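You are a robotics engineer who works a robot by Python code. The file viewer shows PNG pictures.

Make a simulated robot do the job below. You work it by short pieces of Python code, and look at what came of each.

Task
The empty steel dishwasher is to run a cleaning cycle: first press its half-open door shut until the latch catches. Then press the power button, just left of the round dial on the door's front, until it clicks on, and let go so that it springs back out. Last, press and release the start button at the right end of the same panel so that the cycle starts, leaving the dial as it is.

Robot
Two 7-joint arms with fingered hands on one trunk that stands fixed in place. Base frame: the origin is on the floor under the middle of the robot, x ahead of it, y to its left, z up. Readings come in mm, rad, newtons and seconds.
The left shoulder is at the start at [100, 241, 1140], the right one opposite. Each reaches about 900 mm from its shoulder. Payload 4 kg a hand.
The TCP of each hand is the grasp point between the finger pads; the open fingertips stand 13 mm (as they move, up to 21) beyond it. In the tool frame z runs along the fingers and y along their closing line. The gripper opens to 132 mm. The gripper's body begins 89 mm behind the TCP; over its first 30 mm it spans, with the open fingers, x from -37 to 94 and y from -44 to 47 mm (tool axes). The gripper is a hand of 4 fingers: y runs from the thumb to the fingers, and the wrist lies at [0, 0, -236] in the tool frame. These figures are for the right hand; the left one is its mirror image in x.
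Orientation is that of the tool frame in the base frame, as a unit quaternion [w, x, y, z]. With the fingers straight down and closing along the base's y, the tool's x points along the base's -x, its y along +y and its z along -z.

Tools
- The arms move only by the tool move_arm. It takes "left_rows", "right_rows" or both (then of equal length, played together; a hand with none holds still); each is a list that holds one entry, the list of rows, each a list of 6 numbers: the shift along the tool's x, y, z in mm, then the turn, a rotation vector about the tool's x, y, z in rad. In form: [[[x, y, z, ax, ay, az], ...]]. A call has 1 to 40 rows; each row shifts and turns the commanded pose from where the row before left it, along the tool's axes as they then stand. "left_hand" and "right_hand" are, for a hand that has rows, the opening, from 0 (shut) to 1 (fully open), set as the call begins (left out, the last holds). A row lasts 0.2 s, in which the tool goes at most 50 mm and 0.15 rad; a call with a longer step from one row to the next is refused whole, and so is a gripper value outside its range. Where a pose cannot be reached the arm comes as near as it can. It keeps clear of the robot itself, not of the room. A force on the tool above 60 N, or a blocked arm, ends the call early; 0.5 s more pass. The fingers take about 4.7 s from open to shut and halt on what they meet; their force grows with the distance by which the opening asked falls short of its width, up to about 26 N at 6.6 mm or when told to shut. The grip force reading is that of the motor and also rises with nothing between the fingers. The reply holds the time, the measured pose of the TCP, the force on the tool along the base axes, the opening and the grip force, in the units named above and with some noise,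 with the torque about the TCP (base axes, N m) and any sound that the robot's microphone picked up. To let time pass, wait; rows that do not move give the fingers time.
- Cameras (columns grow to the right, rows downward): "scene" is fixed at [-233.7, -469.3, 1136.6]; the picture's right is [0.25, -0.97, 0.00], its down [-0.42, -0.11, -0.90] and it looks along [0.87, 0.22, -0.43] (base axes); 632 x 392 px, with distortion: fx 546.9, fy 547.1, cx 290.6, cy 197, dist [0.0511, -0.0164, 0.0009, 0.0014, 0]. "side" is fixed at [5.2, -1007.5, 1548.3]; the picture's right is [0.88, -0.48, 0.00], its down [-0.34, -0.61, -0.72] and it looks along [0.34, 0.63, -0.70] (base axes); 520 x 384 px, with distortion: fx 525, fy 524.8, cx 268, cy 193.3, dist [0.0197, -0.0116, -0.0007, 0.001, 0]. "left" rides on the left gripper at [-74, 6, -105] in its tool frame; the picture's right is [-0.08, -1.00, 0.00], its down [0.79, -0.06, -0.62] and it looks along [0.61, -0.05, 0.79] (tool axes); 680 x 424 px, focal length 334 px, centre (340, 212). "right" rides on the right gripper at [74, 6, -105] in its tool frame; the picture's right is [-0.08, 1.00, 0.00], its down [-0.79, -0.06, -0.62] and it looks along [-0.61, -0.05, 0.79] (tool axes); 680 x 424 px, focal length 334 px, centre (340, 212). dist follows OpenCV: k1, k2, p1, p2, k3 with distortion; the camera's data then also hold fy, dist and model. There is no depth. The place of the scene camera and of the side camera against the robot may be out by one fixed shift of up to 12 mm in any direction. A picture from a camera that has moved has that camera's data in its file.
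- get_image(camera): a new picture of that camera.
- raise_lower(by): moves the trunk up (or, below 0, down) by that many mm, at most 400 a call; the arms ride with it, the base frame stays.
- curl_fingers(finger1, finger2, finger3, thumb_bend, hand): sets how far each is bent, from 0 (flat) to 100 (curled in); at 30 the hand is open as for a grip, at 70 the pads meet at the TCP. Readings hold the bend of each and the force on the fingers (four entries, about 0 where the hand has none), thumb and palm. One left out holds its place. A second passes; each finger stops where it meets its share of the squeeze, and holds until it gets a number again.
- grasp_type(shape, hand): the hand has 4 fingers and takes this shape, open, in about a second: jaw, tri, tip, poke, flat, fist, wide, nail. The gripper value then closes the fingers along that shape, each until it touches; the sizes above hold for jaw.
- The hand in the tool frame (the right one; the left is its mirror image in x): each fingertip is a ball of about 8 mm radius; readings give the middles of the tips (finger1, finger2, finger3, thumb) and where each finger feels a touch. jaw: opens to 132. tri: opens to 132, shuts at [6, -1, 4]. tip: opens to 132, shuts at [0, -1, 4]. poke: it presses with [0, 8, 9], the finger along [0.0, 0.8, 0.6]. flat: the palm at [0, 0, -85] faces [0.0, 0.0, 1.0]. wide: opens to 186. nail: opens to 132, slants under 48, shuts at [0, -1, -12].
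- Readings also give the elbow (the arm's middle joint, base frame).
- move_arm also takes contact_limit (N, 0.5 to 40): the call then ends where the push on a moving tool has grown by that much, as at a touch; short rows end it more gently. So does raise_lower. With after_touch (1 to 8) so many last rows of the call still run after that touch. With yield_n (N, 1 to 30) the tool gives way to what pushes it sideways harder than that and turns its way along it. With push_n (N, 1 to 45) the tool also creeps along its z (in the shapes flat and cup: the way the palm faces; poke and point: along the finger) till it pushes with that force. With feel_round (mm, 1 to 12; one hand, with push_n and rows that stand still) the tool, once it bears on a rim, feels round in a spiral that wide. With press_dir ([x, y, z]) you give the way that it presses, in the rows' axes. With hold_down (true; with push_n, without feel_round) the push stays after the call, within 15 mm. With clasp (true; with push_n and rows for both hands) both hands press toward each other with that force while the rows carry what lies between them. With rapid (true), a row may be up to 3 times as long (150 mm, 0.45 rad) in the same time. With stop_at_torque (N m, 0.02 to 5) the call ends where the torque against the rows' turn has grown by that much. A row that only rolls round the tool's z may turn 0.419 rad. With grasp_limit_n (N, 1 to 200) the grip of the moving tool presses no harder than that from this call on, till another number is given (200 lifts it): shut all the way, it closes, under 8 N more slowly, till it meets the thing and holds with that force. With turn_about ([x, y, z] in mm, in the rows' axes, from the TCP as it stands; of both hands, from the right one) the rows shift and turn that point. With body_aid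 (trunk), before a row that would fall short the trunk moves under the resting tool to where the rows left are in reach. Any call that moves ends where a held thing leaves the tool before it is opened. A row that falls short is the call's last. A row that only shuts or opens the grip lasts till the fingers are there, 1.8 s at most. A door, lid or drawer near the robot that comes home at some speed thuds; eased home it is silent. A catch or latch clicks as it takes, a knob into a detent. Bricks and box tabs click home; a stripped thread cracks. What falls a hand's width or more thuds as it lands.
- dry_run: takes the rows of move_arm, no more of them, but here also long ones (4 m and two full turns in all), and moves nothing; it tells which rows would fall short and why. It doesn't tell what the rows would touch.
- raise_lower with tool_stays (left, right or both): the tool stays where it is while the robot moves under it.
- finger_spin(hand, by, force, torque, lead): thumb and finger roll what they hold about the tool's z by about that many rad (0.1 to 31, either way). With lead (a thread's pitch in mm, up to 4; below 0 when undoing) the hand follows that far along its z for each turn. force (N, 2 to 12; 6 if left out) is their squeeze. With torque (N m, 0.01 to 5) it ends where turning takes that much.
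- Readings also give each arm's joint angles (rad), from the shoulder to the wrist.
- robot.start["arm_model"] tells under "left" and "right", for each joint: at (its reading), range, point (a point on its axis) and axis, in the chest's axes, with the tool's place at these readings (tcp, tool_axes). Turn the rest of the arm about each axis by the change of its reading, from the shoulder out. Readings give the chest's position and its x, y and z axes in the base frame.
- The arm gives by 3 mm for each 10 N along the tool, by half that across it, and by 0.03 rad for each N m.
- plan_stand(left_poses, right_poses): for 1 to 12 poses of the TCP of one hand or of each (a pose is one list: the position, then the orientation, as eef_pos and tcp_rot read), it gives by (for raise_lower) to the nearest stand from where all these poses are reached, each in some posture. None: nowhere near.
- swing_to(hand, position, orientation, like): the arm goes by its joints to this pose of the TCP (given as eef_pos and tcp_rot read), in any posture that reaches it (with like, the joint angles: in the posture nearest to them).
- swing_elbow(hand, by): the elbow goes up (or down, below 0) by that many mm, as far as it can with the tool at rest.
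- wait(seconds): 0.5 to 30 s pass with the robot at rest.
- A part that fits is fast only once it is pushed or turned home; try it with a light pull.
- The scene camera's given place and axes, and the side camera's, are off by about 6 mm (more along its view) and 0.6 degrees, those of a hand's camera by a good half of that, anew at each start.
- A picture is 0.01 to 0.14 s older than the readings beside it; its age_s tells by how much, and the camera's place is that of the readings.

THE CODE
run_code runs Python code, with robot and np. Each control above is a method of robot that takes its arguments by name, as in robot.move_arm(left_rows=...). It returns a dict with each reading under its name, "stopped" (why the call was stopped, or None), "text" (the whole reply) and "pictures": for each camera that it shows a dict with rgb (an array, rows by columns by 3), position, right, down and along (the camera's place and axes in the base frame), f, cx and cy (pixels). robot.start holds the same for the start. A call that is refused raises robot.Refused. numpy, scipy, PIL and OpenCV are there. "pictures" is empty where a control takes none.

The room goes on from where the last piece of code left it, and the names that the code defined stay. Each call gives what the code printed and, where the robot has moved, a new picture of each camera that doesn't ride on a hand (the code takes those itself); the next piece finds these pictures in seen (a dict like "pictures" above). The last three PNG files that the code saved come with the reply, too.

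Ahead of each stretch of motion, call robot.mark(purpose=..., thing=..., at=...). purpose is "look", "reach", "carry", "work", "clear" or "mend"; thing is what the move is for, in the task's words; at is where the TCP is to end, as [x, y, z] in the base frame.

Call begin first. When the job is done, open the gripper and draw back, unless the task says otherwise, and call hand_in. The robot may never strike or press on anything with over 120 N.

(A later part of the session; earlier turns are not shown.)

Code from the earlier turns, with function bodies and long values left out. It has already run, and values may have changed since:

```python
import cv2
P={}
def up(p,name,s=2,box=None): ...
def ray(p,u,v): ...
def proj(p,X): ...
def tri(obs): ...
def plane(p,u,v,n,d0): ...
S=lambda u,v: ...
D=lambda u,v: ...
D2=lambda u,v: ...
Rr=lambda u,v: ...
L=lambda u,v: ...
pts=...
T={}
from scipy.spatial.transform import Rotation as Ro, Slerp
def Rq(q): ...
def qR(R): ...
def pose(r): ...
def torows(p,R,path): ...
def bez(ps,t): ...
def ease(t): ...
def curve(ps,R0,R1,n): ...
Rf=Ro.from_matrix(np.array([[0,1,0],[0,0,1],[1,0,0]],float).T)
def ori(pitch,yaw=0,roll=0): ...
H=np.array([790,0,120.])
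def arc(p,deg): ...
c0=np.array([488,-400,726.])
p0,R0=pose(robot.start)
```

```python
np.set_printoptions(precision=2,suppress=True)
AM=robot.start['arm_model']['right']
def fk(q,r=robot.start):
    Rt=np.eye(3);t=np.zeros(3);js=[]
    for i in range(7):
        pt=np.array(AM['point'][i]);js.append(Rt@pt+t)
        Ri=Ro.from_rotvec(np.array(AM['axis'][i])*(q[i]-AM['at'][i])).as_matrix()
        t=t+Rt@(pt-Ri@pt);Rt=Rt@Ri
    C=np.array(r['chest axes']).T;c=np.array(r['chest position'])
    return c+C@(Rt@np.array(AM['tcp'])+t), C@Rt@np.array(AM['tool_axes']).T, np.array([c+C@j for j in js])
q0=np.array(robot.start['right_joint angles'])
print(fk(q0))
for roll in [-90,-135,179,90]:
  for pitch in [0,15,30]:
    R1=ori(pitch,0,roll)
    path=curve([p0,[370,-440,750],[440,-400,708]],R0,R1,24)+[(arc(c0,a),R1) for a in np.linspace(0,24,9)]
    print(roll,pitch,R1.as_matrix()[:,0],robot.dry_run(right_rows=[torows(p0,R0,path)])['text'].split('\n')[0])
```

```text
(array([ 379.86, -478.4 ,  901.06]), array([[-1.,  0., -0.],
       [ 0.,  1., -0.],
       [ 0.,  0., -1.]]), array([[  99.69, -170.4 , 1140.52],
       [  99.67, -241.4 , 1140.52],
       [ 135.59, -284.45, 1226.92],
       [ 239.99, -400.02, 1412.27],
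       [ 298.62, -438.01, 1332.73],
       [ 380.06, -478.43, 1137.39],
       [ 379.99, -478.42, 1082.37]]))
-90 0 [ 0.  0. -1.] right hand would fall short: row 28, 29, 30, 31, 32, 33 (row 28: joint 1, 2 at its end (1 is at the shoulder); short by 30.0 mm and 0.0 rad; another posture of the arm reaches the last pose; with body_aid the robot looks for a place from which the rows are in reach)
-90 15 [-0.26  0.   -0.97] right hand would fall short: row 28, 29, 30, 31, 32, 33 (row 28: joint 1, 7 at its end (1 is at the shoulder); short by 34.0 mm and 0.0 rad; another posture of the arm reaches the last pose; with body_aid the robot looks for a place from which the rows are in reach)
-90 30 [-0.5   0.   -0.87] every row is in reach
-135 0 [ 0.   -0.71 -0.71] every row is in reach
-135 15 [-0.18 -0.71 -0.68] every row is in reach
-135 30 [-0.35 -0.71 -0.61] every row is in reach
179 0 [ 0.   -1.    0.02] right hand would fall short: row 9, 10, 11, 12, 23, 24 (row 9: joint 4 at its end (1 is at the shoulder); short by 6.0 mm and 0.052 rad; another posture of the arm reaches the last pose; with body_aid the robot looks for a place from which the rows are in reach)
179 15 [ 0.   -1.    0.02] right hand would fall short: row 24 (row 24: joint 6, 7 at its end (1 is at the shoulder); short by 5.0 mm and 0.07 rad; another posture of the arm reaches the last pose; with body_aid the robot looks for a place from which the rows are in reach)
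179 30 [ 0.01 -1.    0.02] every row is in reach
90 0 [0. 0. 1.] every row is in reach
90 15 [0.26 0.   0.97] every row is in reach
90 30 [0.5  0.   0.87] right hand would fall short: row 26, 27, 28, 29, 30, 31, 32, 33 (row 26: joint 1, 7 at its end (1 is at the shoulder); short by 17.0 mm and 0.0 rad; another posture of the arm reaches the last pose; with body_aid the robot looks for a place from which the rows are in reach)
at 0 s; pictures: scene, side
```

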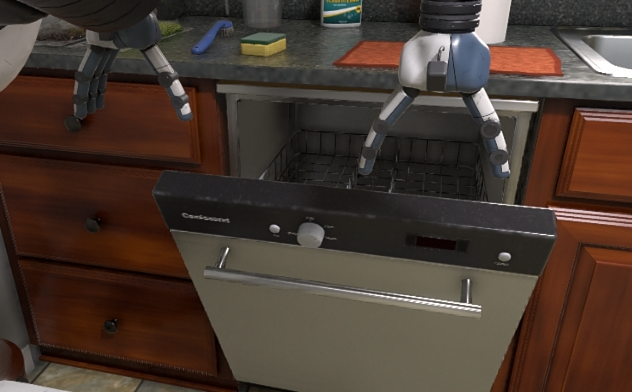

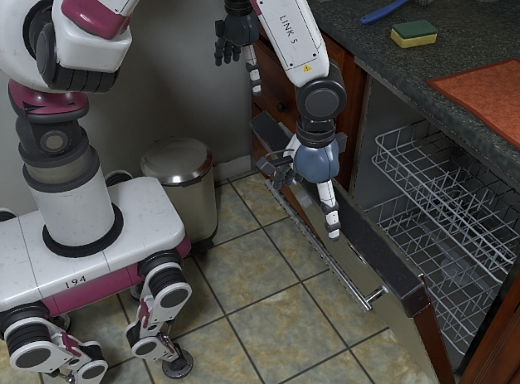

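```python
from scipy.optimize import least_squares
lo,hi=np.array(AM['range']).T
def ik(p,R,qs,w=1.0,r=robot.start):
    Rm=R.as_matrix()
    def f(q):
        a,B,_=fk(q,r)
        return np.r_[a-p,300*Ro.from_matrix(Rm.T@B).as_rotvec(),w*(q-qs)]
    s=least_squares(f,np.clip(qs,lo+1e-3,hi-1e-3),bounds=(lo,hi))
    return s.x,np.linalg.norm(s.fun[:6])
for roll,pitch in [(-90,10),(-90,30),(-135,10),(90,10)]:
    R1=ori(pitch,0,roll)
    path=curve([p0,[370,-440,750],[440,-400,708]],R0,R1,24)+[(arc(c0,a),R1) for a in np.linspace(0,24,9)]
    q=q0.copy();print(roll,pitch,np.degrees((R0.inv()*R1).as_rotvec()))
    for i,(p,R) in enumerate(path):
        q,e=ik(p,R,q)
        if i%4==3 or i==len(path)-1: print('  ',i,q,round(e,1),fk(q)[2][3].round())
rng=np.random.default_rng(0)
for p in [[440,-400,708],[760,-400,796]]:
    print(p);sol=[]
    for k in range(30):
        q,e=ik(np.array(p,float),ori(10,0,90),rng.uniform(lo,hi),0.1)
        if e<1: sol.append(q)
    for q in sorted(sol,key=lambda q:q[0]): print('  ',q,fk(q)[2][3].round())
```

```text
-90 10 [ -0.18 -80.    -0.02]
   3 [ 2.94  0.52 -0.62  2.28 -0.3  -0.12 -2.06] 0.0 [ 234. -429. 1397.]
   7 [ 2.89  0.74 -0.66  2.38 -0.39  0.33 -2.14] 0.0 [ 226. -486. 1348.]
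   11 [ 2.79  1.08 -0.67  2.38 -0.57  0.73 -2.28] 0.0 [ 196. -553. 1253.]
   15 [ 2.73  1.49 -0.61  2.25 -0.86  0.89 -2.43] 0.0 [ 126. -585. 1135.]
   19 [ 2.79  1.83 -0.62  2.05 -1.21  0.89 -2.41] 0.0 [  67. -569. 1039.]
   23 [ 2.88  2.01 -0.65  1.89 -1.47  0.91 -2.31] 0.0 [  49. -544.  985.]
   27 [ 2.97  2.41 -0.08  1.87 -1.01  0.25 -3.  ] 18.9 [  35. -469.  890.]
   31 [ 2.97  2.21 -0.04  1.91 -0.81  0.23 -3.  ] 145.8 [  54. -517.  938.]
   32 [ 2.97  2.15 -0.03  1.91 -0.75  0.23 -3.  ] 178.7 [  60. -528.  954.]
-90 30 [ -0.16 -60.    -0.04]
   3 [ 2.91  0.5  -0.6   2.25 -0.29 -0.17 -2.04] 0.0 [ 242. -422. 1397.]
   7 [ 2.83  0.65 -0.6   2.34 -0.34  0.21 -2.09] 0.0 [ 248. -464. 1358.]
   11 [ 2.69  0.88 -0.55  2.37 -0.42  0.58 -2.19] 0.0 [ 244. -516. 1289.]
   15 [ 2.48  1.16 -0.38  2.31 -0.55  0.83 -2.33] 0.0 [ 214. -560. 1203.]
   19 [ 2.01  1.3   0.06  2.21 -0.73  0.98 -2.35] 0.0 [ 197. -572. 1134.]
   23 [ 1.71  1.18  0.25  2.12 -0.83  1.19 -2.22] 0.0 [ 236. -556. 1104.]
   27 [ 2.    1.04  0.32  1.98 -0.51  0.88 -2.26] 0.0 [ 282. -533. 1155.]
   31 [ 1.98  0.8   0.45  1.6  -0.34  0.6  -2.17] 0.0 [ 347. -480. 1167.]
   32 [ 1.94  0.74  0.49  1.46 -0.32  0.52 -2.14] 0.0 [ 363. -463. 1160.]
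-135 10 [ 31.14 -75.64 -37.32]
   3 [ 2.89  0.45 -0.6   2.3  -0.32 -0.06 -2.06] 0.0 [ 253. -407. 1401.]
   7 [ 2.7   0.54 -0.59  2.44 -0.37  0.52 -2.19] 0.0 [ 290. -433. 1355.]
   11 [ 2.37  0.75 -0.45  2.44 -0.45  1.1  -2.42] 0.0 [ 314. -486. 1255.]
   15 [ 1.95  0.9  -0.17  2.29 -0.64  1.48 -2.6 ] 0.0 [ 312. -513. 1149.]
   19 [ 1.61  0.85  0.04  2.07 -0.77  1.72 -2.66] 0.0 [ 320. -498. 1075.]
   23 [ 1.45  0.78  0.13  1.89 -0.83  1.85 -2.69] 0.0 [ 325. -480. 1034.]
   27 [ 1.79  0.73  0.13  1.84 -0.68  1.49 -2.64] 0.0 [ 358. -468. 1118.]
   31 [ 1.85  0.6   0.23  1.51 -0.55  1.14 -2.53] 0.0 [ 387. -431. 1134.]
   32 [ 1.82  0.56  0.26  1.38 -0.54  1.05 -2.48] 0.0 [ 395. -418. 1126.]
90 10 [-115.69    0.25  137.88]
   3 [ 2.94  0.66 -0.6   2.05 -0.13 -0.53 -1.97] 0.0 [ 222. -466. 1371.]
   7 [ 2.97  0.98 -0.68  1.93  0.13 -0.62 -1.96] 0.0 [ 185. -536. 1296.]
   11 [ 2.97  1.27 -0.79  1.83  0.58 -0.71 -2.06] 0.0 [ 149. -576. 1209.]
   15 [ 2.96  1.54 -0.85  1.81  1.05 -0.82 -2.16] 0.0 [ 113. -585. 1120.]
   19 [ 2.95  1.79 -0.82  1.85  1.44 -0.9  -2.23] 0.0 [  82. -572. 1044.]
   23 [ 2.96  1.97 -0.77  1.89  1.7  -0.97 -2.3 ] 0.0 [  64. -550.  991.]
   27 [ 2.97  2.41 -0.08  1.87  2.13 -0.25 -3.  ] 18.9 [  35. -469.  890.]
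   31 [ 2.97  2.21 -0.04  1.91  2.33 -0.23 -3.  ] 145.8 [  54. -516.  938.]
   32 [ 2.97  2.15 -0.03  1.91  2.39 -0.23 -3.  ] 178.7 [  60. -528.  953.]
[440, -400, 708]
   [-0.32  1.1   2.57  1.89 -1.5   0.87  0.83] [  38. -540.  980.]
   [-0.32  1.1   2.57  1.89 -1.5   0.87  0.83] [  38. -540.  980.]
   [-0.32 -0.1  -2.57  1.89 -1.45 -0.58 -0.03] [ -46. -225.  829.]
   [-0.04  1.22  2.19  1.89 -1.4   1.04  0.86] [  83. -555.  998.]
   [ 0.07  1.24  2.05  1.89  1.77 -1.08 -2.28] [  96. -557. 1003.]
   [ 0.12  1.25  1.98  1.89  1.78 -1.1  -2.27] [ 101. -558. 1004.]
   [ 0.37  1.27  1.69  1.89 -1.32  1.19  0.89] [ 125. -560. 1012.]
   [ 0.43  1.27  1.61  1.89 -1.31  1.2   0.9 ] [ 131. -560. 1013.]
   [ 0.63  1.26  1.38  1.89 -1.27  1.27  0.91] [ 149. -560. 1018.]
   [ 0.68  1.26  1.32  1.89 -1.26  1.28  0.92] [ 154. -559. 1019.]
   [ 0.98  1.21  0.95  1.89 -1.2   1.39  0.96] [ 187. -555. 1027.]
   [ 1.08  1.18  0.81  1.89  1.98 -1.44 -2.16] [ 202. -551. 1029.]
   [ 1.08  1.18  0.81  1.89  1.98 -1.44 -2.16] [ 202. -551. 1029.]
   [ 1.08 -0.29 -0.8   1.89  0.61  2.    2.53] [ 347. -165.  913.]
   [ 1.09 -0.28 -0.79  1.89 -2.55 -2.01 -0.62] [ 349. -168.  915.]
   [ 1.34  1.01  0.41  1.89 -1.02  1.64  1.08] [ 264. -526. 1036.]
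   [ 2.61  2.57  0.04  1.89  1.05 -0.3  -2.08] [ -68. -429.  906.]
   [ 2.65  2.26 -0.24  1.89 -1.67  0.61  0.83] [ -19. -501.  948.]
   [ 2.69  2.18 -0.34  1.89 -1.6   0.7   0.82] [  -1. -517.  960.]
   [ 2.73  2.13 -0.41  1.89 -1.56  0.76  0.82] [  12. -526.  967.]
[760, -400, 796]
   [ 0.58  0.74  2.57  1.38 -0.64  0.27 -0.05] [ 223. -462.  906.]
   [ 0.97 -0.34 -1.86  1.38 -2.52 -0.97 -0.08] [ 338. -154.  908.]
   [ 0.99  0.94  1.82  1.38  2.28 -0.53 -2.51] [ 266. -502.  987.]
   [ 1.03 -0.36 -1.76  1.38  0.59  1.01  3.  ] [ 349. -150.  921.]
   [ 1.03 -0.36 -1.76  1.38  0.59  1.01  3.  ] [ 349. -150.  921.]
   [ 1.1   0.95  1.64  1.38 -0.86  0.58  0.72] [ 277. -504. 1005.]
   [ 1.18  0.95  1.52  1.38  2.29 -0.62 -2.36] [ 285. -504. 1016.]
   [ 1.21  0.95  1.47  1.38  2.3  -0.63 -2.34] [ 288. -503. 1020.]
   [ 1.47  0.9   1.05  1.38  2.36 -0.76 -2.15] [ 319. -494. 1059.]
   [ 1.68  0.78  0.66  1.38 -0.7   0.9   1.18] [ 353. -470. 1094.]
   [ 1.79  0.63  0.37  1.38 -0.59  1.01  1.36] [ 383. -436. 1119.]
   [ 1.82  0.56  0.25  1.38 -0.54  1.05  1.45] [ 396. -417. 1126.]
   [ 1.82  0.18 -0.24  1.38 -0.25  1.21  1.86] [ 437. -311. 1129.]
   [ 1.83  0.22 -0.19  1.38  2.86 -1.2  -1.33] [ 434. -323. 1132.]
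   [ 1.83  0.22 -0.19  1.38  2.86 -1.2  -1.33] [ 434. -323. 1132.]
   [ 1.84  0.47  0.13  1.38  2.67 -1.1  -1.6 ] [ 408. -394. 1132.]
   [ 1.84  0.32 -0.07  1.38  2.78 -1.16 -1.44] [ 426. -352. 1135.]
at 0 s; pictures: none, as the robot has not moved
```

```python
def sm(t): t=np.clip(t,0,1);return t*t*(3-2*t)
def approach(pitch,pend,ctrl,n=24,t0=0.25):
    out=[]
    for i in range(1,n+1):
        t=ease(i/n)
        out.append((bez([p0]+ctrl+[pend],t),ori(90+(pitch-90)*t,0,-90+90*sm((t-t0)/(1-t0)))))
    return out
for pitch in [0,8,15]:
  for ctrl in ([[385,-400,750]],[[400,-420,780]]):
    R1=ori(pitch)
    path=approach(pitch,np.array([440,-398,702.]),ctrl)+[(arc(c0,a),R1) for a in np.linspace(0,24,9)]+[(np.array(x,float),R1) for x in [[700,-400,796],[700,-258,790],[760,-258,790],[700,-258,790],[700,-592,790],[760,-592,790]]]
    rows=torows(p0,R0,path)
    print(pitch,ctrl,np.linalg.norm(np.array(rows)[:24,3:],axis=1).max(),robot.dry_run(right_rows=[rows])['text'].split('\n')[0])
    q=q0.copy()
    for i,(p,R) in enumerate(path):
        q,e=ik(p,R,q)
        if i in(11,23,32): print('  ',i,q,round(e,1),fk(q)[2][3].round())
```

```text
0 [[385, -400, 750]] 0.17860043212472843 right hand would fall short: row 28, 29, 30, 31, 32, 33, 34, 35, 36, 37, 38, 39 (row 28: joint 1, 2 at its end (1 is at the shoulder); short by 29.0 mm and 0.0 rad; another posture of the arm reaches the last pose; with body_aid the robot looks for a place from which the rows are in reach)
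   11 [ 2.84  1.23 -0.67  2.4  -0.56  0.81 -2.04] 0.0 [ 167. -571. 1215.]
   23 [ 2.97  2.11 -0.75  1.72 -1.7   1.05 -0.58] 0.0 [  50. -524.  950.]
   32 [ 2.97  2.3  -0.    1.9  -1.16  0.2  -1.18] 181.7 [  46. -498.  917.]
0 [[400, -420, 780]] 0.17860043212472843 right hand would fall short: row 28, 29, 30, 31, 32, 33, 34, 35, 36, 37, 38, 39 (row 28: joint 1, 2 at its end (1 is at the shoulder); short by 29.0 mm and 0.0 rad; another posture of the arm reaches the last pose; with body_aid the robot looks for a place from which the rows are in reach)
   11 [ 2.96  1.19 -0.74  2.4  -0.54  0.75 -2.02] 0.0 [ 161. -567. 1234.]
   23 [ 2.97  2.11 -0.75  1.72 -1.7   1.05 -0.58] 0.0 [  50. -524.  950.]
   32 [ 2.97  2.3  -0.    1.9  -1.16  0.2  -1.18] 181.7 [  46. -498.  917.]
8 [[385, -400, 750]] 0.17545781744988254 right hand would fall short: row 28, 29, 30, 31, 32, 33, 34, 35, 36, 37, 38, 39 (row 28: joint 1, 2 at its end (1 is at the shoulder); short by 21.0 mm and 0.0 rad; another posture of the arm reaches the last pose; with body_aid the robot looks for a place from which the rows are in reach)
   11 [ 2.8   1.16 -0.6   2.41 -0.46  0.76 -2.04] 0.0 [ 183. -563. 1232.]
   23 [ 2.91  2.04 -0.69  1.84 -1.53  0.94 -0.7 ] 0.0 [  49. -539.  974.]
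   32 [ 2.97  2.21 -0.    1.92 -0.63  0.22 -1.62] 178.6 [  53. -516.  937.]
8 [[400, -420, 780]] 0.17545781744988254 right hand would fall short: row 28, 29, 30, 31, 32, 33, 34, 35, 36, 37, 38, 39 (row 28: joint 1, 2 at its end (1 is at the shoulder); short by 21.0 mm and 0.0 rad; another posture of the arm reaches the last pose; with body_aid the robot looks for a place from which the rows are in reach)
   11 [ 2.9   1.12 -0.67  2.41 -0.44  0.7  -2.02] 0.0 [ 176. -559. 1250.]
   23 [ 2.97  2.01 -0.77  1.84 -1.5   0.98 -0.7 ] 0.0 [  60. -543.  978.]
   32 [ 2.97  2.21 -0.    1.92 -0.63  0.22 -1.62] 178.6 [  53. -516.  937.]
15 [[385, -400, 750]] 0.17290681376570113 right hand would fall short: row 28, 29, 30, 31, 32, 33, 34, 35, 36, 37, 38, 39 (row 28: joint 1 at its end (1 is at the shoulder); short by 22.0 mm and 0.0 rad; another posture of the arm reaches the last pose; with body_aid the robot looks for a place from which the rows are in reach)
   11 [ 2.76  1.09 -0.55  2.41 -0.38  0.72 -2.03] 0.0 [ 200. -553. 1247.]
   23 [ 2.84  1.99 -0.6   1.94 -1.35  0.83 -0.83] 0.0 [  47. -547.  991.]
   32 [ 2.97  2.13 -0.    1.94 -0.25  0.25 -1.9 ] 178.3 [  62. -532.  959.]
15 [[400, -420, 780]] 0.17290681376570113 right hand would fall short: row 28, 29, 30, 31, 32, 33, 34, 35, 36, 37, 38, 39 (row 28: joint 1 at its end (1 is at the shoulder); short by 22.0 mm and 0.0 rad; another posture of the arm reaches the last pose; with body_aid the robot looks for a place from which the rows are in reach)
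   11 [ 2.86  1.06 -0.61  2.4  -0.37  0.65 -2.02] 0.0 [ 192. -549. 1265.]
   23 [ 2.94  1.94 -0.74  1.94 -1.33  0.9  -0.81] 0.0 [  65. -554.  999.]
   32 [ 2.97  2.13 -0.    1.94 -0.25  0.25 -1.9 ] 178.3 [  62. -532.  959.]
at 0 s; pictures: scene, side
```

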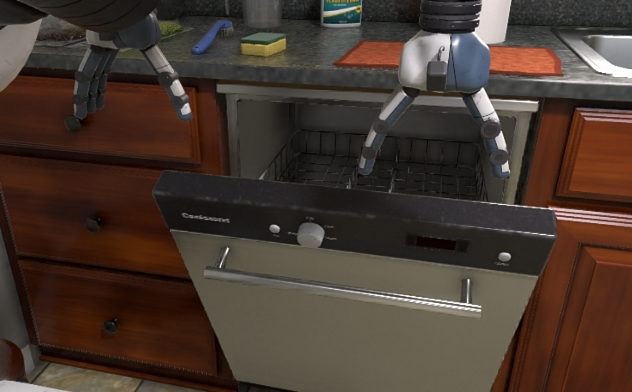

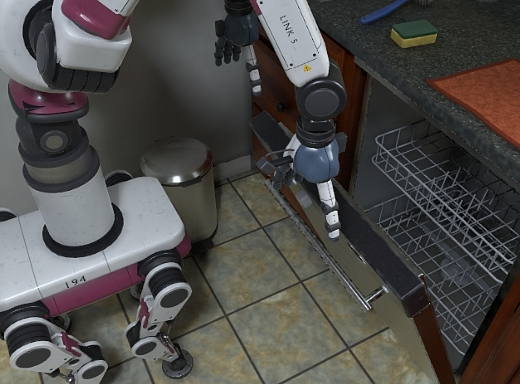

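```python
pend=np.array([440,-398,702.])
qe,e=ik(pend,ori(8),np.array([1.4,0.8,0.2,1.89,-0.9,1.7,-0.4]));print(qe,e,fk(qe)[2][3])
for t in np.linspace(0,1,9):
    a,B,J=fk(q0+(qe-q0)*t);print(a.round(),B[:,2],J[5].round(),J[3].round())
def approach(pitch,pend,ctrl,yaw=0,n=28,t0=0.15):
    out=[]
    for i in range(1,n+1):
        t=ease(i/n)
        out.append((bez([p0]+ctrl+[pend],t),ori(90+(pitch-90)*t,yaw*t,-90+90*sm((t-t0)/(1-t0)))))
    return out
for pitch,yaw in [(8,0),(15,0),(8,-10),(15,-10),(8,-15)]:
  for ctrl in ([[370,-250,720]],[[370,-330,700]]):
    R1=ori(pitch)
    path=approach(pitch,pend,ctrl,yaw)+[(arc(c0,a),ori(pitch,yaw*(1-a/24))) for a in np.linspace(0,24,6)]+[(np.array(x,float),R1) for x in [[700,-400,796],[700,-258,790],[760,-258,790],[700,-258,790],[700,-592,790],[760,-592,790]]]
    rows=torows(p0,R0,path)
    print(pitch,yaw,ctrl,np.linalg.norm(np.array(rows)[:28,3:],axis=1).max().round(3),robot.dry_run(right_rows=[rows])['text'].split('\n')[0][:170])
    q=q0.copy()
    for i,(p,R) in enumerate(path):
        q,e=ik(p,R,q)
        if i in(27,33): print('  ',i,q,round(e,1),fk(q)[2][3].round())
```

```text
[ 1.37  0.84  0.25  1.84 -0.9   1.81 -0.38] 0.0007931424924030483 [ 304.58 -492.   1022.57]
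[ 380. -478.  901.] [-0. -0. -1.] [ 380. -478. 1137.] [ 240. -400. 1412.]
[ 428. -480.  845.] [ 0.13 -0.06 -0.99] [ 397. -466. 1078.] [ 288. -413. 1373.]
[ 468. -466.  791.] [ 0.28 -0.06 -0.96] [ 401. -453. 1017.] [ 325. -425. 1325.]
[ 497. -441.  745.] [ 0.44 -0.01 -0.9 ] [ 392. -440.  957.] [ 350. -438. 1272.]
[ 512. -413.  710.] [ 0.59  0.06 -0.8 ] [ 372. -427.  899.] [ 364. -449. 1217.]
[ 514. -390.  688.] [ 0.73  0.11 -0.67] [ 341. -416.  847.] [ 365. -460. 1161.]
[ 504. -379.  681.] [ 0.85  0.12 -0.51] [ 303. -408.  802.] [ 354. -471. 1109.]
[ 479. -381.  686.] [ 0.94  0.08 -0.33] [ 257. -401.  764.] [ 334. -482. 1062.]
[ 440. -398.  702.] [ 0.99 -0.   -0.14] [ 206. -398.  735.] [ 305. -492. 1023.]
8 0 [[370, -250, 720]] 0.138 right hand would fall short: row 9, 10, 11, 12, 13, 14 (row 9: joint 4 at its end (1 is at the shoulder); short by 8.0 mm and 0.035 rad; another posture of the arm reache
   27 [ 1.21  1.05  0.57  1.84 -1.09  1.61 -0.52] 0.0 [ 243. -531. 1022.]
   33 [ 1.61  0.81  0.76  1.36 -0.75  0.9  -0.42] 0.0 [ 345. -475. 1080.]
8 0 [[370, -330, 700]] 0.138 right hand would fall short: row 31, 32, 33, 34, 35, 36, 37, 38, 39, 40 (row 31: joint 1, 2 at its end (1 is at the shoulder); short by 28.0 mm and 0.0 rad; another postu
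   27 [ 1.22  1.05  0.56  1.84 -1.09  1.61 -0.51] 0.0 [ 245. -530. 1022.]
   33 [ 1.62  0.81  0.75  1.36 -0.75  0.9  -0.41] 0.0 [ 346. -475. 1081.]
15 0 [[370, -250, 720]] 0.136 right hand would fall short: row 10, 11, 12, 13, 14 (row 10: joint 4 at its end (1 is at the shoulder); short by 14.0 mm and 0.087 rad; another posture of the arm reaches
   27 [ 1.32  1.11  0.52  1.94 -1.04  1.47 -0.56] 0.0 [ 238. -542. 1046.]
   33 [ 1.7   0.83  0.73  1.42 -0.63  0.77 -0.5 ] 0.0 [ 344. -481. 1101.]
15 0 [[370, -330, 700]] 0.136 right hand would fall short: row 31, 32, 33, 34, 35, 36, 37, 38, 39, 40 (row 31: joint 1 at its end (1 is at the shoulder); short by 28.0 mm and 0.0 rad; another posture 
   27 [ 1.32  1.11  0.52  1.94 -1.04  1.47 -0.56] 0.0 [ 237. -543. 1046.]
   33 [ 1.7   0.83  0.73  1.42 -0.63  0.77 -0.5 ] 0.0 [ 344. -481. 1101.]
8 -10 [[370, -250, 720]] 0.143 right hand would fall short: row 9, 10, 11, 12, 13, 14, 15, 16 (row 9: joint 4 at its end (1 is at the shoulder); short by 12.0 mm and 0.07 rad; another posture of the ar
   27 [ 1.16  0.99  0.65  1.89 -0.91  1.73 -0.58] 0.0 [ 253. -519. 1006.]
   33 [ 1.6   0.82  0.79  1.36 -0.76  0.89 -0.43] 0.0 [ 343. -477. 1078.]
8 -10 [[370, -330, 700]] 0.143 every row is in reach
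   27 [ 1.18  0.98  0.63  1.89 -0.9   1.74 -0.57] 0.0 [ 256. -517. 1006.]
   33 [ 1.61  0.81  0.76  1.36 -0.75  0.9  -0.41] 0.0 [ 345. -475. 1080.]
15 -10 [[370, -250, 720]] 0.141 right hand would fall short: row 10, 11, 12, 13, 14, 15 (row 10: joint 4 at its end (1 is at the shoulder); short by 15.0 mm and 0.087 rad; another posture of the arm rea
   27 [ 1.27  1.05  0.59  1.99 -0.84  1.62 -0.61] 0.0 [ 251. -530. 1029.]
   33 [ 1.68  0.84  0.76  1.42 -0.64  0.76 -0.52] 0.0 [ 341. -483. 1098.]
15 -10 [[370, -330, 700]] 0.141 every row is in reach
   27 [ 1.27  1.04  0.58  1.99 -0.84  1.62 -0.6 ] 0.0 [ 254. -529. 1029.]
   33 [ 1.69  0.83  0.74  1.42 -0.64  0.76 -0.51] 0.0 [ 343. -482. 1100.]
8 -15 [[370, -250, 720]] 0.146 right hand would fall short: row 9, 10, 11, 12, 13, 14, 15, 16 (row 9: joint 4 at its end (1 is at the shoulder); short by 13.0 mm and 0.07 rad; another posture of the ar
   27 [ 1.14  0.96  0.69  1.91 -0.82  1.8  -0.59] 0.0 [ 258. -512.  997.]
   33 [ 1.59  0.82  0.8   1.36 -0.76  0.89 -0.43] 0.0 [ 342. -478. 1077.]
8 -15 [[370, -330, 700]] 0.146 every row is in reach
   27 [ 1.16  0.95  0.66  1.91 -0.8   1.81 -0.58] 0.0 [ 263. -509.  998.]
   33 [ 1.61  0.81  0.76  1.36 -0.75  0.9  -0.41] 0.0 [ 346. -475. 1080.]
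at 0 s; pictures: scene, side
```

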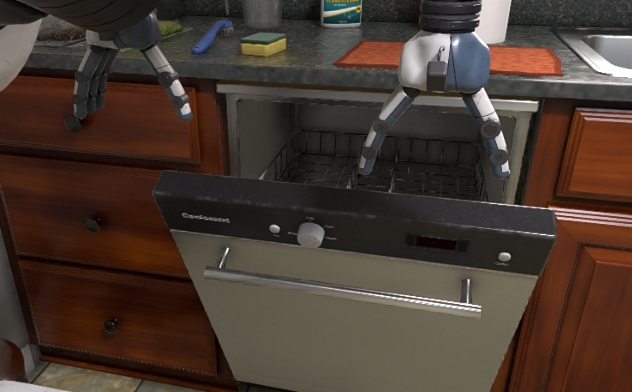

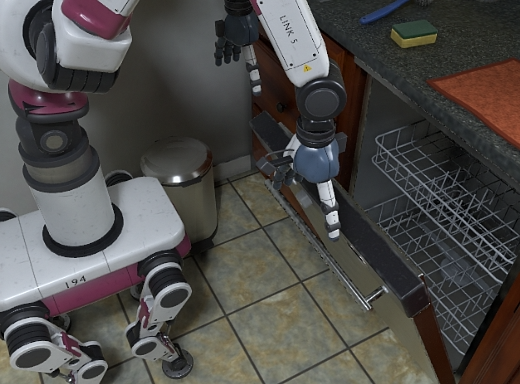

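```python
pend=np.array([443,-396,702.])
path=approach(8,pend,[[370,-330,700]],-12)
test=path+[(arc(c0,a),ori(8,-12*(1-a/24))) for a in np.linspace(0,24,6)]
t=robot.dry_run(right_rows=[torows(p0,R0,test)])['text'];print(t)
cmd=[p0,R0]
def show(r):
    for k in r:
        if k.startswith('right') or k in('stopped','time_s','sound','sounds'): print(k,r[k])
    print([l for l in r['text'].split('\n') if not l.startswith(('left_','right_'))])
def go(path,**kw):
    global last
    r=robot.move_arm(right_rows=[torows(cmd[0],cmd[1],path)],**kw)
    if r['stopped']: cmd[:]=pose(r)
    else: cmd[:]=path[-1]
    last=r;show(r);return r
if t.startswith('every row'):
    robot.mark(purpose='reach',thing='dishwasher door',at=pend.tolist())
    r=go(path,right_hand=0.0)
    h1=robot.get_image(camera='right')['pictures']['right'];up(h1,'right.png',2)
```

```text
every row is in reach
right fingertips at the last pose, as now bent (base frame): [[775.0, -377.0, 869.0], [775.0, -400.0, 869.0], [775.0, -423.0, 869.0], [753.0, -399.0, 722.0]]
stopped None
time_s 6.1
right_eef_pos [442.0, -396.6, 702.7]
right_tcp_rot [0.509, 0.588, 0.475, 0.412]
right_wrist_force [0.5, 0.7, 0.3]
right_wrist_torque [-0.05, -0.02, 0.04]
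right_finger_gap 0.0
right_grip_force 2.7
right_shape jaw
right_bend [72.0, 71.0, 72.0, 70.0]
right_finger forces [0.0, 0.0, 0.0, 0.0, 0.1, 0.1]
right_fingertips [[23.5, 1.9, 4.5], [-0.3, 5.6, 5.7], [-23.1, 2.6, 5.1], [-0.4, -9.0, 2.8]]
right_joint angles [1.157, 0.976, 0.663, 1.899, -0.867, 1.754, -0.585]
right_elbow [256.2, -514.5, 1001.4]
right joints allow a turn about the tool's z of [3.665, -2.618]
['time_s: 6.1', "right joints allow a turn about the tool's z of: [3.665, -2.618]", 'trunk travel left (down, up): [-155.0, 196.0]', 'chest position: [80.0, 1.3, 1146.0]', 'chest axes: [[0.9815, 0.0, -0.1915], [0.0, 1.0, 0.0], [0.1915, 0.0, 0.9815]]']
at 6 s; pictures: scene, side, right.png
```

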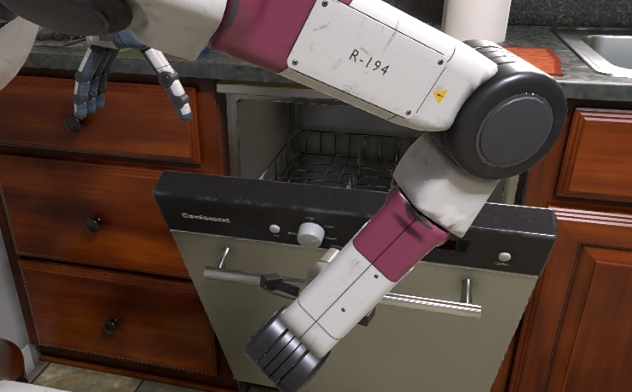

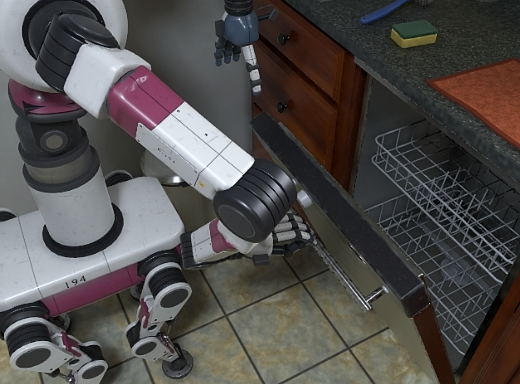

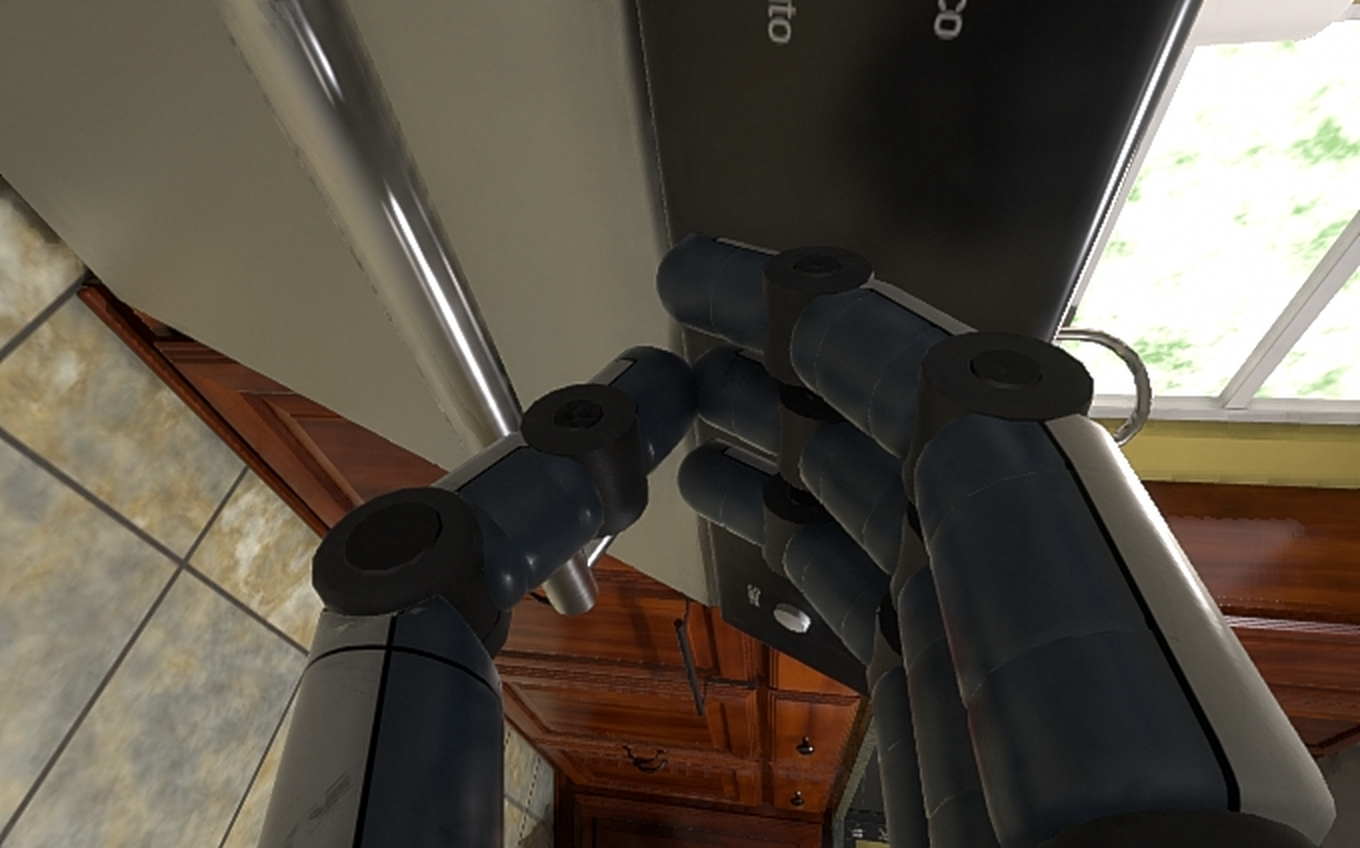

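```python
print(tri([S(1514,772),Rr(474,383),(h1,790/2,619/2)]),tri([Rr(474,383),(h1,790/2,619/2)]))
print(tri([S(1010,717),(h1,779/2,43/2)]),tri([S(1001,680),(h1,948/2,40/2)]))
tc=np.array([481,-396,717.])
path=[(pend+(tc-pend)*s,ori(8,-12+4*s)) for s in [0.25,0.5,0.72,0.88,1.0]]
angs=np.cumsum([0.4,0.5,0.7,0.9]+[1.15]*13+[0.9,0.7,0.45])
path+=[(arc(tc,a),ori(8,-8*(1-sm(a/16)))) for a in angs]
print(angs[-1],path[-1][0])
t=robot.dry_run(right_rows=[torows(*cmd,path)])['text'];print(t)
if t.startswith('every row'):
    robot.mark(purpose='work',thing='dishwasher door',at=arc(tc,24).round().tolist())
    r=go(path)
    h2=robot.get_image(camera='right')['pictures']['right'];up(h2,'right.png',2)
```

```text
(array([ 487.19, -594.03,  724.98]), array([4.19, 4.75, 1.64])) (array([ 485.75, -589.09,  726.96]), array([1.71, 1.71]))
(array([ 493.58, -355.72,  717.4 ]), array([3.07, 3.07])) (array([ 479.96, -352.07,  745.45]), array([3.24, 3.24]))
19.499999999999996 [ 698.01 -396.    785.9 ]
every row is in reach
right fingertips at the last pose, as now bent (base frame): [[703.0, -373.0, 787.0], [704.0, -396.0, 791.0], [703.0, -419.0, 787.0], [699.0, -396.0, 777.0]]
stopped None
time_s 11.6
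right_eef_pos [694.0, -396.4, 784.7]
right_tcp_rot [0.462, 0.534, 0.536, 0.463]
right_wrist_force [-6.2, -0.2, -0.3]
right_wrist_torque [-0.01, 0.01, 0.0]
right_finger_gap 0.9
right_grip_force 2.7
right_shape jaw
right_bend [73.0, 72.0, 73.0, 68.0]
right_finger forces [0.9, 5.6, 1.2, 0.1, 0.0, 0.1]
right_fingertips [[23.6, 1.6, 4.3], [0.0, 3.1, 4.1], [-23.1, 1.3, 3.5], [-0.4, -10.9, 2.6]]
right_touch [[20.8, -0.8, 12.9], [-0.8, 0.0, 9.6], [-23.6, -0.3, 13.6], None]
right_joint angles [1.597, 0.923, 0.735, 1.578, -0.789, 1.031, -0.496]
right_elbow [316.5, -500.3, 1085.5]
right joints allow a turn about the tool's z of [3.84, -3.84]
['time_s: 11.6', "right joints allow a turn about the tool's z of: [3.84, -3.84]", 'trunk travel left (down, up): [-155.0, 196.0]', 'chest position: [79.9, 1.2, 1145.6]', 'chest axes: [[0.9813, 0.0001, -0.1923], [0.0, 1.0, 0.0001], [0.1923, -0.0001, 0.9813]]']
at 12 s; pictures: scene, side, right.png
```

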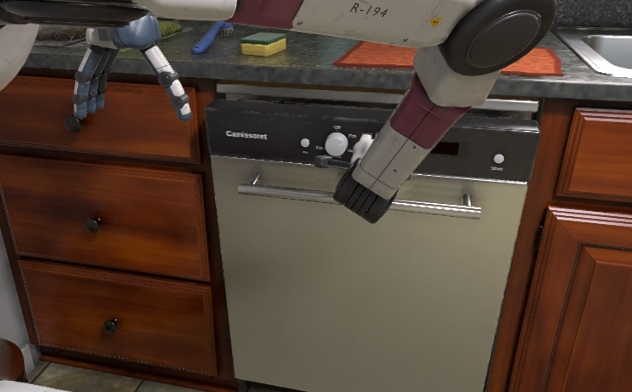

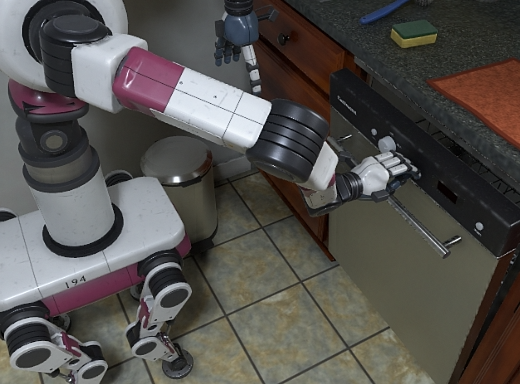

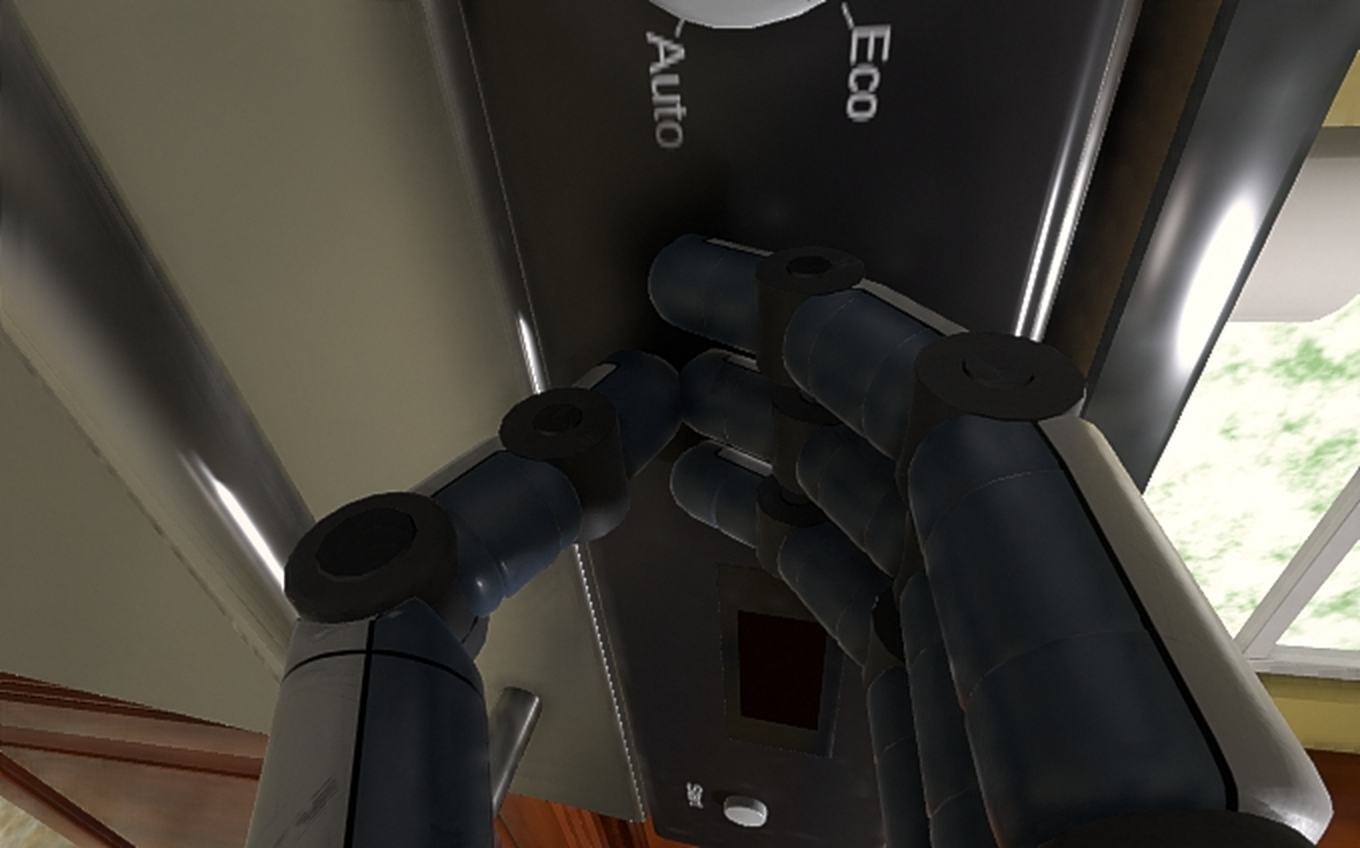

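```python
angs=19.5+np.cumsum([0.4]*7+[0.22]*17)
path=[(arc(tc,a)+[0,0,0.6*(a-19.5)],ori(8)) for a in angs]
print(path[-1][0])
robot.mark(purpose='work',thing='dishwasher door',at=arc(tc,24).round().tolist())
r=go(path,contact_limit=32)
h3=robot.get_image(camera='right')['pictures']['right'];up(h3,'right.png',2)
```

```text
[ 774.45 -396.    795.97]
stopped stopped in row 24 (right hand): the force on the tool changed by as much as was asked; the commanded pose now lies on the row's line, as far along as the tool got
time_s 17.0
right_eef_pos [756.5, -395.1, 792.2]
right_tcp_rot [0.462, 0.535, 0.536, 0.462]
right_wrist_force [-10.7, 0.0, -2.2]
right_wrist_torque [-0.02, -0.01, -0.02]
right_finger_gap 0.0
right_grip_force 26.0
right_shape jaw
right_bend [77.0, 71.0, 77.0, 69.0]
right_finger forces [0.1, 0.1, 0.0, 0.0, 0.0, 0.0]
right_fingertips [[23.2, -8.7, -1.0], [0.2, 5.7, 3.8], [-23.0, -8.7, -0.8], [0.8, -5.0, 0.2]]
right_joint angles [1.611, 0.806, 0.752, 1.374, -0.744, 0.909, -0.417]
right_elbow [346.9, -475.3, 1078.8]
right joints allow a turn about the tool's z of [4.363, -3.84]
['time_s: 17.0', "right joints allow a turn about the tool's z of: [4.363, -3.84]", 'trunk travel left (down, up): [-156.0, 195.0]', 'chest position: [80.7, -0.0, 1144.7]', 'chest axes: [[0.9813, 0.0, -0.1925], [0.0, 1.0, 0.0001], [0.1925, -0.0001, 0.9813]]', 'heard: click', "stopped in row 24 (right hand): the force on the tool changed by as much as was asked; the commanded pose now lies on the row's line, as far along as the tool got"]
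at 17 s; pictures: scene, side, right.png
```

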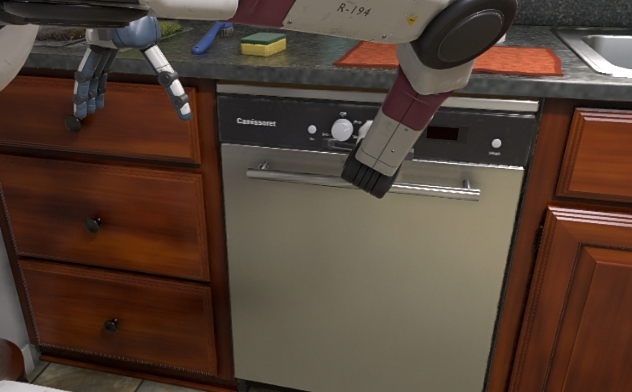

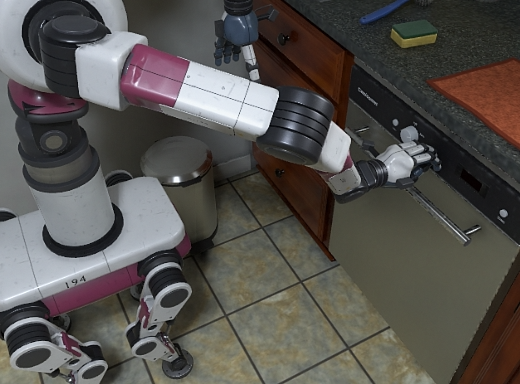

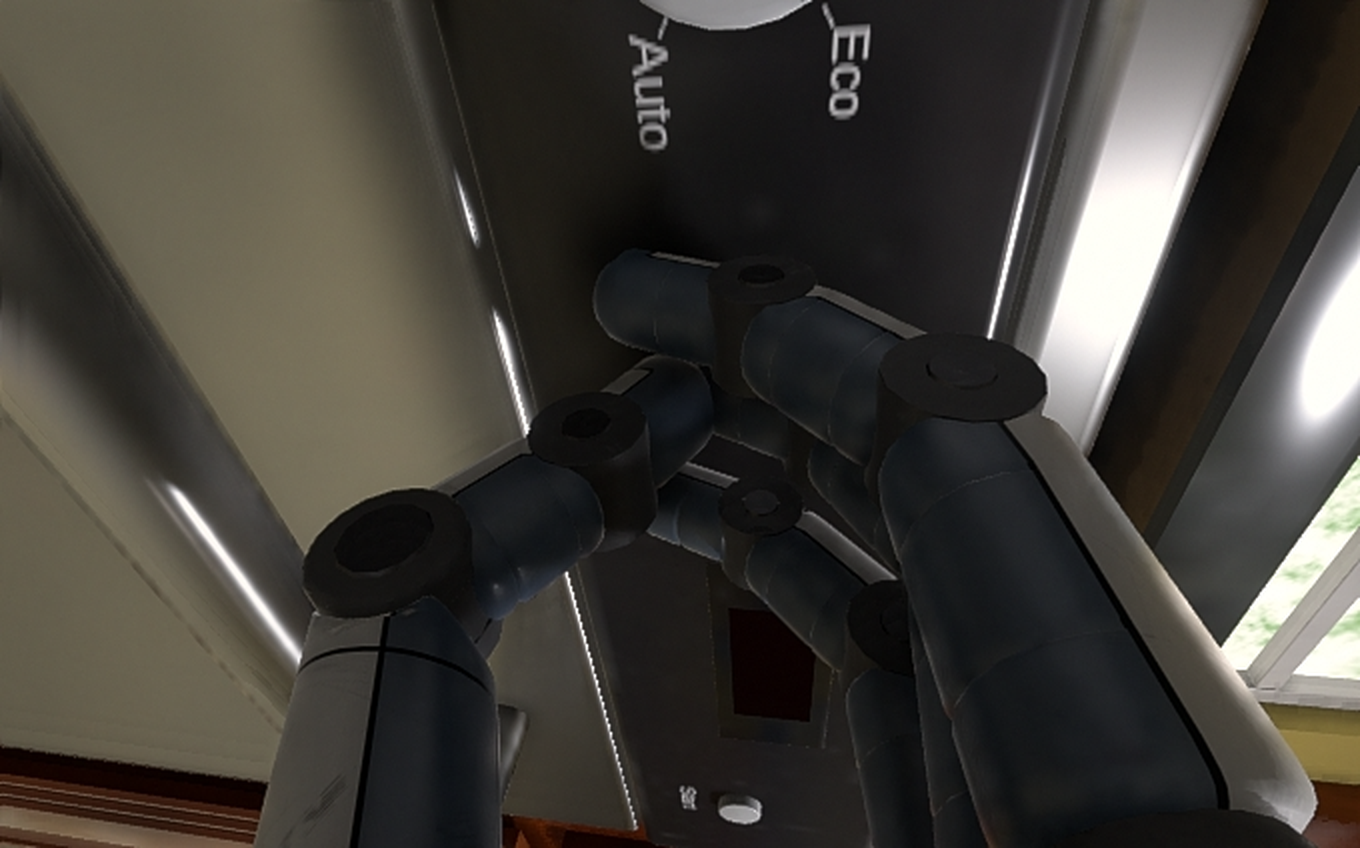

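```python
Q=dict(seen)
up(Q['scene'],'a.png',6,(210,80,540,210))
up(Q['side'],'b.png',8,(330,60,520,250))
def blob(p,u,v,rad=6):
    g=p['rgb'].astype(float).mean(2);u=int(u);v=int(v)
    w=g[v-rad:v+rad+1,u-rad:u+rad+1]
    m=(w>(w.max()+np.percentile(w,15))/2*0.9).astype(np.uint8)
    n,lab,st,ce=cv2.connectedComponentsWithStats(m)
    k=1+np.argmax(st[1:,4])
    return ce[k]+[u-rad+.5,v-rad+.5],st[k,2:]
B={}
for nm,a,b in [('power',(312,129),(395,122)),('start',(496,143),(503,213))]:
    ua,sa=blob(Q['scene'],*a);ub,sb=blob(Q['side'],*b,5)
    B[nm]=(ua,ub)
    print(nm,ua,sa,ub,sb,tri([(Q['scene'],*ua),(Q['side'],*ub)]),plane(Q['scene'],*ua,[1,0,0],766),plane(Q['side'],*ub,[1,0,0],766))
print(plane(h3,740/2,812/2,[1,0,0],764))
for nm,uv in {'auto end':(653,152),'eco end':(843,120),'tickA':(663,28),'tickE':(828,16),'panel low':(470,170),'panel top':(1045,160)}.items():
    print(nm,plane(h3,uv[0]/2,uv[1]/2,[1,0,0],769))
```

```text
power [312.21 129.21] [ 8  8 52] [395.6  122.33] [ 5  7 29] (array([ 761.08, -261.34,  795.03]), array([2.34, 2.34])) [ 766.   -258.86  795.22] [ 766.   -257.72  788.05]
start [496.64 143.36] [ 9  9 65] [503.71 213.27] [ 8  8 47] (array([ 759.67, -599.63,  795.03]), array([3.58, 3.58])) [ 766.   -597.9   795.67] [ 766.   -598.01  785.14]
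[ 764.   -598.7   798.61]
auto end [ 769.   -353.33  789.01]
eco end [ 769.   -349.52  820.33]
tickA [ 769.   -335.14  792.48]
tickE [ 769.   -335.05  817.18]
panel low [ 769.   -355.26  755.05]
panel top [ 769.   -356.79  852.  ]
at 17 s; pictures: a.png, b.png
```

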